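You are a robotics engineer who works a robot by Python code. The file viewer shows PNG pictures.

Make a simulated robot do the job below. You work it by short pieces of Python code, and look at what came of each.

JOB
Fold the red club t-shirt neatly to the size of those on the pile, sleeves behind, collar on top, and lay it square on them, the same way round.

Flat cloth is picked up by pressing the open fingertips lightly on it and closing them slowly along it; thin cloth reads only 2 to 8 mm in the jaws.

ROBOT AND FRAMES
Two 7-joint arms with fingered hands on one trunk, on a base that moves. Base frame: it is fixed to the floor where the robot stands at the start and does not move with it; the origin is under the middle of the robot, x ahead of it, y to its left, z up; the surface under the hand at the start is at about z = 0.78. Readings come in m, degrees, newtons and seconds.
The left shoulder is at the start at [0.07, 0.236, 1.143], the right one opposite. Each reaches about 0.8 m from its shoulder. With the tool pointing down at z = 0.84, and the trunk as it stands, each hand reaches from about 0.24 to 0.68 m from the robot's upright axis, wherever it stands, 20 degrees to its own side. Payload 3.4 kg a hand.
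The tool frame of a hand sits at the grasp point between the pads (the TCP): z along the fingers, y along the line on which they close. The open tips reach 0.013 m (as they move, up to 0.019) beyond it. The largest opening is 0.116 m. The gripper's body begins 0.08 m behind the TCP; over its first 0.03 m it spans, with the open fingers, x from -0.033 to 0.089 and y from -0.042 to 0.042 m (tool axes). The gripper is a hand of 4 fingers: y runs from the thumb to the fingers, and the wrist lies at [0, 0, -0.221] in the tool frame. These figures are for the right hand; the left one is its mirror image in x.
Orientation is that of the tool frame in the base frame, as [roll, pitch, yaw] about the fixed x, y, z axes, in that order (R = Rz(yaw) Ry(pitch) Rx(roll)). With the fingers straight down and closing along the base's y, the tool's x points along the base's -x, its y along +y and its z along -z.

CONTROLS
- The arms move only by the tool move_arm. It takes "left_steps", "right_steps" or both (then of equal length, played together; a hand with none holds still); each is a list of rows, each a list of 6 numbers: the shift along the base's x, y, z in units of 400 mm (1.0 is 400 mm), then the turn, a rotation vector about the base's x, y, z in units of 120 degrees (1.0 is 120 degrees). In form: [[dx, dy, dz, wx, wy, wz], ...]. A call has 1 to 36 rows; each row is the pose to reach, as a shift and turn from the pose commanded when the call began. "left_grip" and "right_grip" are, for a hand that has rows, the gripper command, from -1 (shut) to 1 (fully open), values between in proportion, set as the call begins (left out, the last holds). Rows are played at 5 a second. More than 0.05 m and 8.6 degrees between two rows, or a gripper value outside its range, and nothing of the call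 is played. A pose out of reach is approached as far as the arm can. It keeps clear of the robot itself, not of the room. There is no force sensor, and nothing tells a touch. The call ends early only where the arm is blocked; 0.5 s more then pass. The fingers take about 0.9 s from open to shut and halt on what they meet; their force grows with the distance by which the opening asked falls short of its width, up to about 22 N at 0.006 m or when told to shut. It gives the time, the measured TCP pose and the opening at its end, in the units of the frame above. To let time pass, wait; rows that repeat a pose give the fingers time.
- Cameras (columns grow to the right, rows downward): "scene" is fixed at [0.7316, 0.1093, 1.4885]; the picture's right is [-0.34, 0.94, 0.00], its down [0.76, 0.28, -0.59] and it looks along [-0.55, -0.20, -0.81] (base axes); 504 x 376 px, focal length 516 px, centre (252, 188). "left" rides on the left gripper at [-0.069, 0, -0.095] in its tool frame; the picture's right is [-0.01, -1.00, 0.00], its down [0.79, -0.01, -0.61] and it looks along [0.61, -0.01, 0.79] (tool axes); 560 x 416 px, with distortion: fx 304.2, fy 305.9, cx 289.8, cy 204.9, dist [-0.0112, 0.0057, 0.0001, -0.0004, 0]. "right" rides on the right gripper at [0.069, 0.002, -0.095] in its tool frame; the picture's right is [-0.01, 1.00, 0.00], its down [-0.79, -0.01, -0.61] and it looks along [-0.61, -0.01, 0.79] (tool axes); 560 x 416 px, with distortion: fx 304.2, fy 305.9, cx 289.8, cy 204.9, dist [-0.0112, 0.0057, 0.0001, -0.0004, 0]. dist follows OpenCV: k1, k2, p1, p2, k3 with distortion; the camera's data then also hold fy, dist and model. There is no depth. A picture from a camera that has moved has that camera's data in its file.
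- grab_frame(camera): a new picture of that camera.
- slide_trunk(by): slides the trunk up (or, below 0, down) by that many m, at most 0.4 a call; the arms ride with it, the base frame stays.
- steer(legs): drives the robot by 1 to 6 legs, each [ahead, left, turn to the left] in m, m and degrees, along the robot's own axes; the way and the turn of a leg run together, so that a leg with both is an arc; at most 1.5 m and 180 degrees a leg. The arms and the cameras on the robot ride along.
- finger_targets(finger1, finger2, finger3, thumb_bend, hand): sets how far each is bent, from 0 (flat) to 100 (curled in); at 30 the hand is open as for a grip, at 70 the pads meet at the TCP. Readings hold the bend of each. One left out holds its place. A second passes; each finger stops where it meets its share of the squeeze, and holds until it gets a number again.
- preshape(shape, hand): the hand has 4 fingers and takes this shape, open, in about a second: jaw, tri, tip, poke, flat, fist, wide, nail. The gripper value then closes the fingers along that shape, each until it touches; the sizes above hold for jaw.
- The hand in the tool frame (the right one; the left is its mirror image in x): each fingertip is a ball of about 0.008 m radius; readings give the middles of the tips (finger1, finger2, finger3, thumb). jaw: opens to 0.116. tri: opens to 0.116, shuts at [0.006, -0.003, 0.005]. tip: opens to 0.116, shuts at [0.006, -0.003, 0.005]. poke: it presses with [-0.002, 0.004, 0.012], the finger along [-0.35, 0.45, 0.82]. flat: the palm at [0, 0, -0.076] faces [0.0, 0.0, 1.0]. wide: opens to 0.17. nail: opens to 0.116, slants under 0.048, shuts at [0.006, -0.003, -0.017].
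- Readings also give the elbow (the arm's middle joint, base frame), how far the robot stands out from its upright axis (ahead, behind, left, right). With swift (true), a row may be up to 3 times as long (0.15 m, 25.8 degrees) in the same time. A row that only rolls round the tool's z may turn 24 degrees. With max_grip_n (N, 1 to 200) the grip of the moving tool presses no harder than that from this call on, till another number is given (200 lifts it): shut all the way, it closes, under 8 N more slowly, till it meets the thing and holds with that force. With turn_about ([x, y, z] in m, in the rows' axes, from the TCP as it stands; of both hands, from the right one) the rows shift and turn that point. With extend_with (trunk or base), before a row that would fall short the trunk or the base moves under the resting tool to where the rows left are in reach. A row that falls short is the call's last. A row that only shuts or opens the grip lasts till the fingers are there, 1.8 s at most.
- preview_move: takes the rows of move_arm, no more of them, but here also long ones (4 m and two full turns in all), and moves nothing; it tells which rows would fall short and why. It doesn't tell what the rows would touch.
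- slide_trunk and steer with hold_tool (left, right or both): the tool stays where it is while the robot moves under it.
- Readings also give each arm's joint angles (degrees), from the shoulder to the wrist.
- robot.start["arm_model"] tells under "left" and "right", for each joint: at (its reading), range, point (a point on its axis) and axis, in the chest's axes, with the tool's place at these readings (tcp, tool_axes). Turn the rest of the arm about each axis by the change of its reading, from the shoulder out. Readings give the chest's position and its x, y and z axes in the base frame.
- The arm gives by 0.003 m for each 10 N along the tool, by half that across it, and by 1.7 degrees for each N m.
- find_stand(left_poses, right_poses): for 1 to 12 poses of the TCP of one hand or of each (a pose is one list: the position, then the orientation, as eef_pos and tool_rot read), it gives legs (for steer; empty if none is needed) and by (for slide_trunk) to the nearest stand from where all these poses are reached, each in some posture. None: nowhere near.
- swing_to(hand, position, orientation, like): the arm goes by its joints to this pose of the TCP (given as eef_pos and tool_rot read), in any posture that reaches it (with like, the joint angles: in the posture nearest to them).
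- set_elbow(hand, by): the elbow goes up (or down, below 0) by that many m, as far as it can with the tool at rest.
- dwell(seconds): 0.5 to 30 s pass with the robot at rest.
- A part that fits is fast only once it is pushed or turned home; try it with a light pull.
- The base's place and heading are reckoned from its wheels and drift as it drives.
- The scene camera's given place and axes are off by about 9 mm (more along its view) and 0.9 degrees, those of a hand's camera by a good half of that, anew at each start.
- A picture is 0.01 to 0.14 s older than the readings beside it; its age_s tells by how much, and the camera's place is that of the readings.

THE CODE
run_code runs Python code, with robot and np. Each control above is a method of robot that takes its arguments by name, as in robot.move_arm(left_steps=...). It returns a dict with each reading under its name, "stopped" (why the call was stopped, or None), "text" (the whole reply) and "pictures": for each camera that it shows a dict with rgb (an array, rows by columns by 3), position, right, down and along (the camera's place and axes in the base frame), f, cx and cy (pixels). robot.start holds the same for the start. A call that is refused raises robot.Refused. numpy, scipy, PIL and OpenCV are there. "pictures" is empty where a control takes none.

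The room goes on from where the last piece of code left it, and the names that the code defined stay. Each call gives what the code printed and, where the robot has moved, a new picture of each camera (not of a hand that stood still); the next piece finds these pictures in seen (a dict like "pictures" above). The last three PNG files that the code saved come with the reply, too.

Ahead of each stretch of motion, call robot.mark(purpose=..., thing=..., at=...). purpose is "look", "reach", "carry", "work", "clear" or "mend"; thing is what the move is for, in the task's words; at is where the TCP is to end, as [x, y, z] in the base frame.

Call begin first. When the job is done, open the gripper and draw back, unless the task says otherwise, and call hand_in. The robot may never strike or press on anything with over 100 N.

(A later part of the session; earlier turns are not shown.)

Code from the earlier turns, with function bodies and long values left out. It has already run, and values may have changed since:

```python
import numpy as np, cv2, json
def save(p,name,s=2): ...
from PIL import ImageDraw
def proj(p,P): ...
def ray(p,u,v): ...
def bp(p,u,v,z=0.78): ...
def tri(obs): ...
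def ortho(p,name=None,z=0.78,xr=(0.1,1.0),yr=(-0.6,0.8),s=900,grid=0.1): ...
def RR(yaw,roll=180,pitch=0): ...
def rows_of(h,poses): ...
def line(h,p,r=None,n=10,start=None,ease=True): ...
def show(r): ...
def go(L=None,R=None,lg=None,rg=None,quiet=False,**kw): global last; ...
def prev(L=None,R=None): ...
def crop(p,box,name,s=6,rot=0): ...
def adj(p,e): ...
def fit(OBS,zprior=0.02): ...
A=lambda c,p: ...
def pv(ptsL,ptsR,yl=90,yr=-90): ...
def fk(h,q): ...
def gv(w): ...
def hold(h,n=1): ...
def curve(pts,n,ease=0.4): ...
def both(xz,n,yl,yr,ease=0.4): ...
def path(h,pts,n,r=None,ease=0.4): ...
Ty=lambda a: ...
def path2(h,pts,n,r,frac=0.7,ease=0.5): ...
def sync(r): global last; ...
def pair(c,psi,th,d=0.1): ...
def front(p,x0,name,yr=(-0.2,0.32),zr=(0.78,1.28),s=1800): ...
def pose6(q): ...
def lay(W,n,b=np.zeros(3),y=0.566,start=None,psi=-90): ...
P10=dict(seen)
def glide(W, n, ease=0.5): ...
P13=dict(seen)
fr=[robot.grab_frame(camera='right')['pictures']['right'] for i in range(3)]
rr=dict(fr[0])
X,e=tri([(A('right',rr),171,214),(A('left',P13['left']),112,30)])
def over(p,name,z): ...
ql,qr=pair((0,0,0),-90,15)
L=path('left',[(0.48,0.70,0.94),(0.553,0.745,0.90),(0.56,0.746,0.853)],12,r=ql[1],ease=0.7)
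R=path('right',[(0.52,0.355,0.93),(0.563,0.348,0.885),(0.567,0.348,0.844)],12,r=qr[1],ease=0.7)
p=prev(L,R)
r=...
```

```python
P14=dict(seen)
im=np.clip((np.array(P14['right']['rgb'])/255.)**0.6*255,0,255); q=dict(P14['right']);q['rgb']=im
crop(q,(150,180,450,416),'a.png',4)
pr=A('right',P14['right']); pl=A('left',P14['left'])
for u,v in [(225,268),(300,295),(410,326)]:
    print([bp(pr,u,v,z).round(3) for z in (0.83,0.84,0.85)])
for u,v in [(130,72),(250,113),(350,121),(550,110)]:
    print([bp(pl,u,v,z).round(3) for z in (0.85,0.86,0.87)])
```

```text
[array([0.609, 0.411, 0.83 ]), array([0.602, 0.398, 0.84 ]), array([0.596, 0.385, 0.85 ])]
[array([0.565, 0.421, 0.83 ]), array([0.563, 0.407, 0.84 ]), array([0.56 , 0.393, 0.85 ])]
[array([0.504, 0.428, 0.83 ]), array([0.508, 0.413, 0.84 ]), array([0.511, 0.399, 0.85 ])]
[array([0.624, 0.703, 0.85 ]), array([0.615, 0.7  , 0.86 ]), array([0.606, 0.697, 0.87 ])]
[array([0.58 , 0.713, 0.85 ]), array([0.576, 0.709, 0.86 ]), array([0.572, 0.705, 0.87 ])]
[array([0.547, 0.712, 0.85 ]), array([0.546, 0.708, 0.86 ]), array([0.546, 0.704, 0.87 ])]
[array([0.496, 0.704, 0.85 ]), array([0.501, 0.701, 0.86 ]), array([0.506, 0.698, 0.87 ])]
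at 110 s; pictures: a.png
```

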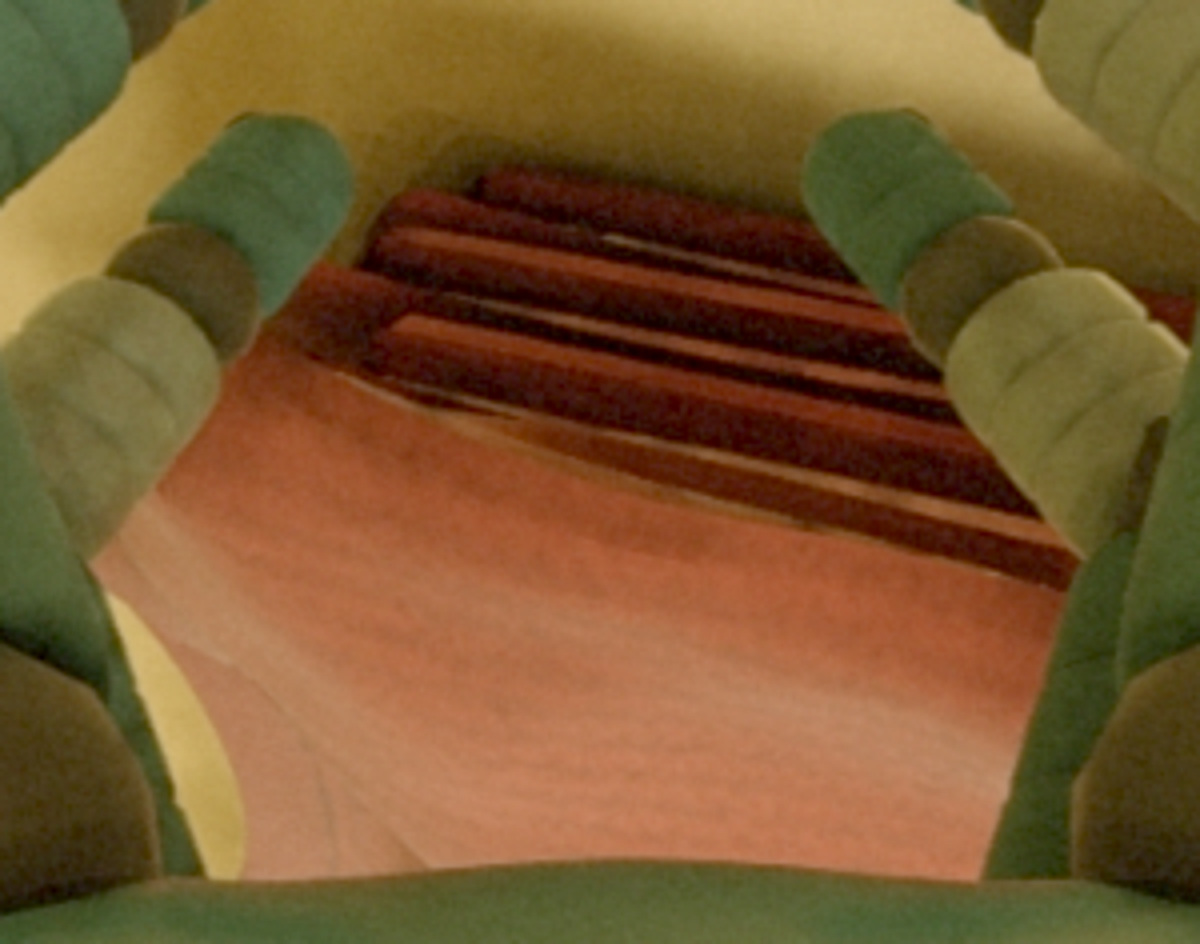

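```python
robot.mark(purpose='work',thing='red club t-shirt, pat the shoulder edges square',at=[0.562,0.397,0.851])
L=path('left',[(0.56,0.735,0.861),(0.56,0.707,0.862)],8,ease=0.6)
R=path('right',[(0.563,0.36,0.848),(0.562,0.397,0.851)],8,ease=0.6)
r=go(L,R,gv(0.025),gv(0.045))
```

```text
t 111.8 stopped None
left [0.5606, 0.7067, 0.8612] [165.2, 0.0, 90.0] w 0.026 j [91.8, 19.7, -105.7, 48.2, -85.9, 66.7, -150.8] elb [0.22, 0.818, 1.125]
right [0.5622, 0.3958, 0.8504] [-165.3, -0.1, -89.7] w 0.0455 j [83.6, 9.0, -88.8, 39.8, -102.2, 72.6, 32.3] elb [0.228, 0.265, 1.094]
base [-0.1187, 0.5115, -0.0] chest [-0.1114, 0.5141, 1.1243]
at 112 s; pictures: scene, right, left
```

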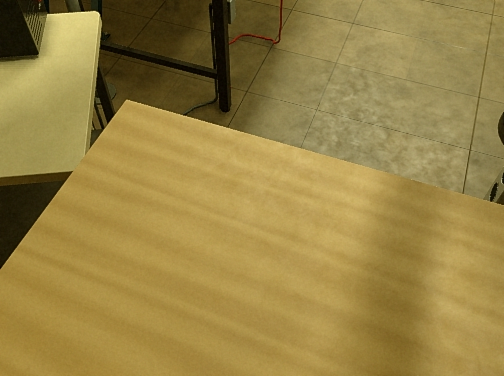

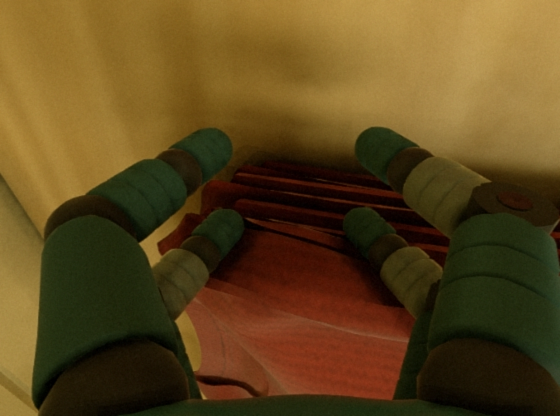

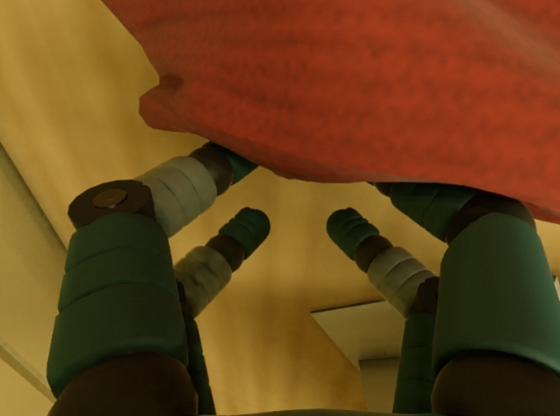

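```python
L=path('left',[(0.56,0.742,0.863),(0.553,0.75,0.90),(0.50,0.71,0.99),(0.40,0.63,1.09)],20,r=pair((0,0,0),-90,12)[0][1],ease=0.7)
R=path('right',[(0.562,0.362,0.852),(0.555,0.352,0.89),(0.51,0.36,1.0),(0.45,0.37,1.10)],20,r=pair((0,0,0),-90,5)[1][1],ease=0.7)
p=prev(L,R)
if 'every row' in p['text']:
    robot.mark(purpose='clear',thing='red club t-shirt, draw back from the pile',at=[0.45,0.37,1.10])
    r=go(L[:7],R[:7],quiet=True); P15=r['pictures']
    r=go(L[7:],R[7:],1,1)
```

```text
every row is in reach
left fingertips at the last pose, as now bent (base frame): [[0.421, 0.611, 1.09], [0.421, 0.649, 1.09], [0.382, 0.649, 1.08], [0.381, 0.611, 1.08]]
right fingertips at the last pose, as now bent (base frame): [[0.421, 0.351, 1.093], [0.42, 0.389, 1.093], [0.48, 0.39, 1.098], [0.481, 0.352, 1.098]]
t 116.9 stopped None
left [0.4007, 0.6298, 1.0893] [167.9, 0.2, 90.3] w 0.1155 j [122.2, 30.8, -99.5, 88.5, -72.9, 91.3, -123.4] elb [0.166, 0.867, 1.251]
right [0.4499, 0.3699, 1.099] [-175.1, 0.0, -89.9] w 0.1155 j [109.1, 23.7, -83.2, 64.1, -83.6, 106.6, 42.2] elb [0.202, 0.196, 1.211]
base [-0.1187, 0.5115, -0.0] chest [-0.112, 0.5143, 1.1222]
at 117 s; pictures: scene, right, left
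```

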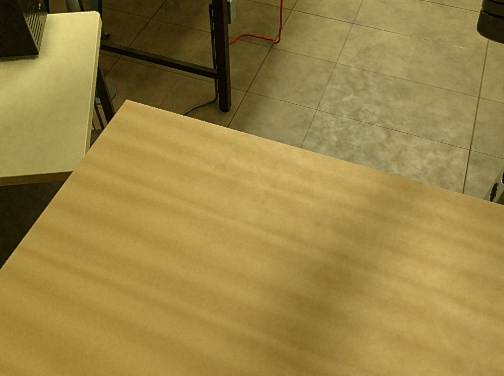

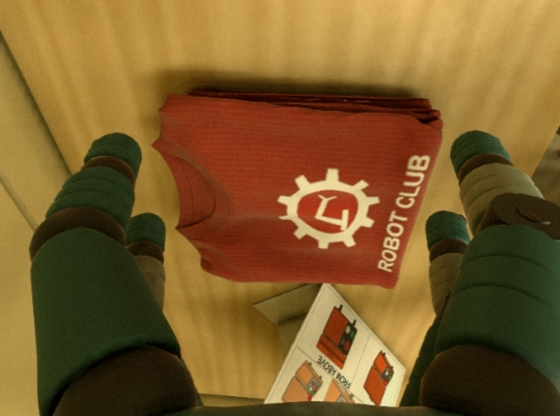

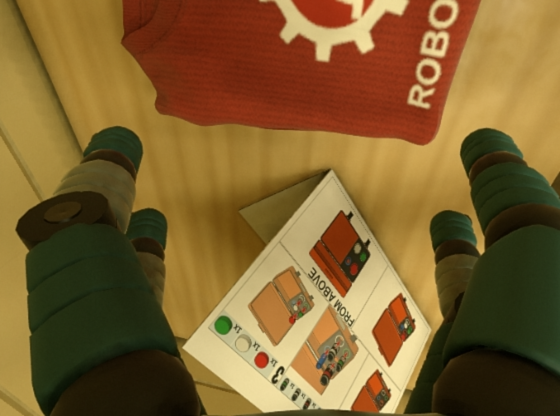

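```python
P16=dict(seen)
fr=[robot.grab_frame(camera='right')['pictures']['right'] for i in range(3)]
rr2=dict(fr[0]); rr2['rgb']=np.mean([f['rgb'] for f in fr],0)
over(A('right',rr2),'a.png',0.858);over(A('left',P16['left']),'b.png',0.858);crop(rr2,(135,70,460,310),'c.png',4)
print('card',bp(A('right',rr2),329,283,0.781),bp(A('left',P16['left']),331,169,0.781))
```

```text
card [0.3990667  0.80881108 0.781     ] [0.4084115  0.79290238 0.781     ]
at 117 s; pictures: a.png, b.png, c.png
```

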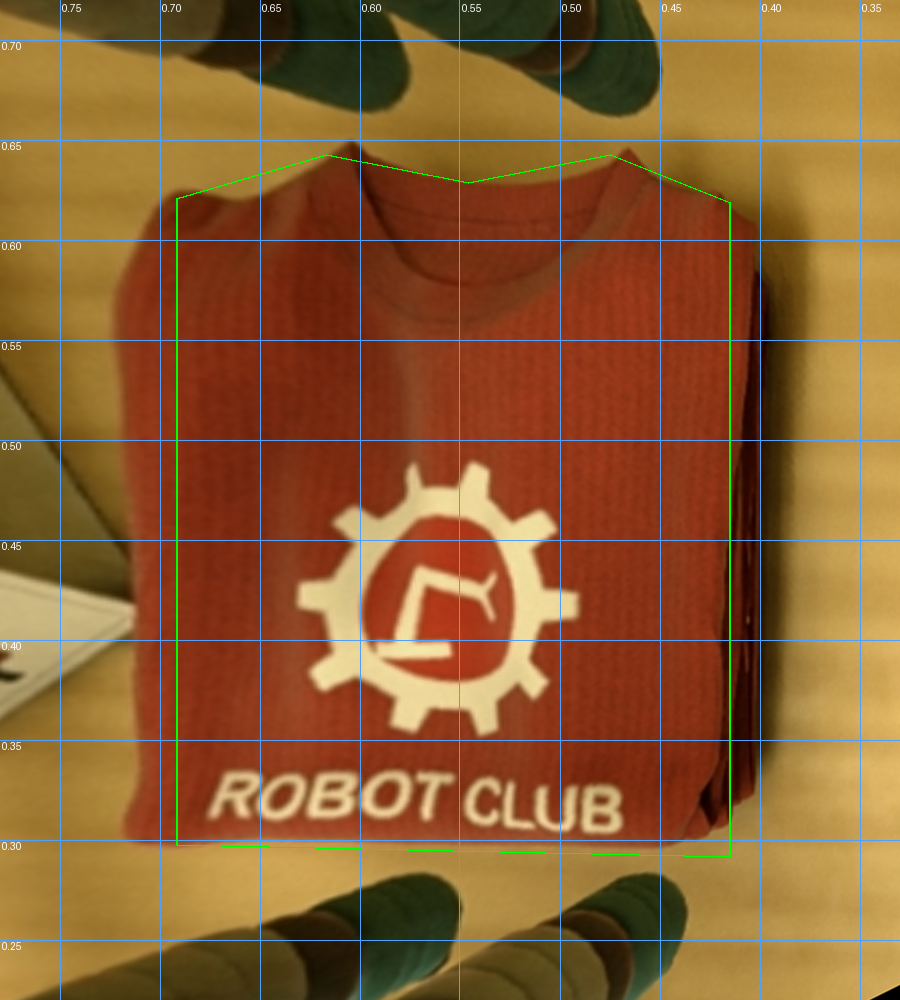

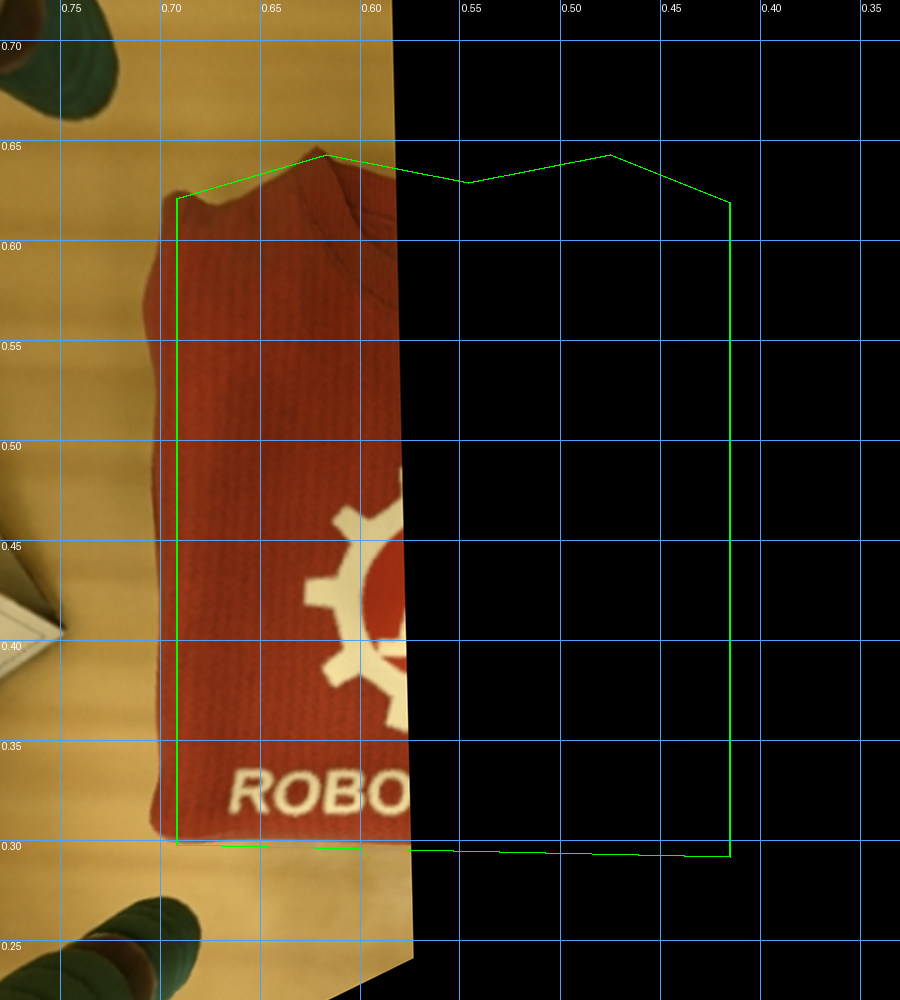

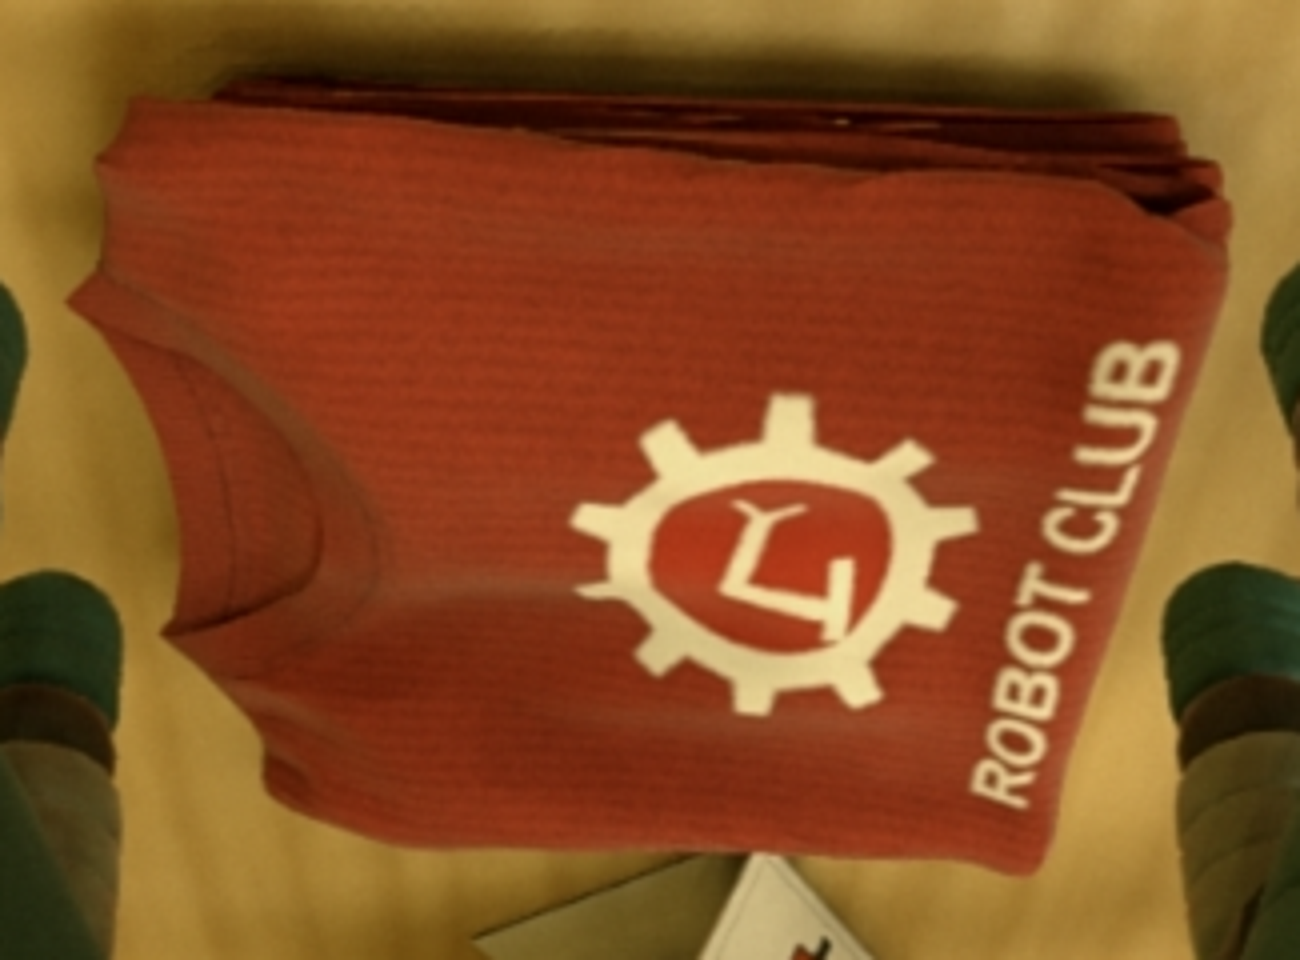

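Request:
hand_in()

```text
Handed in.
```

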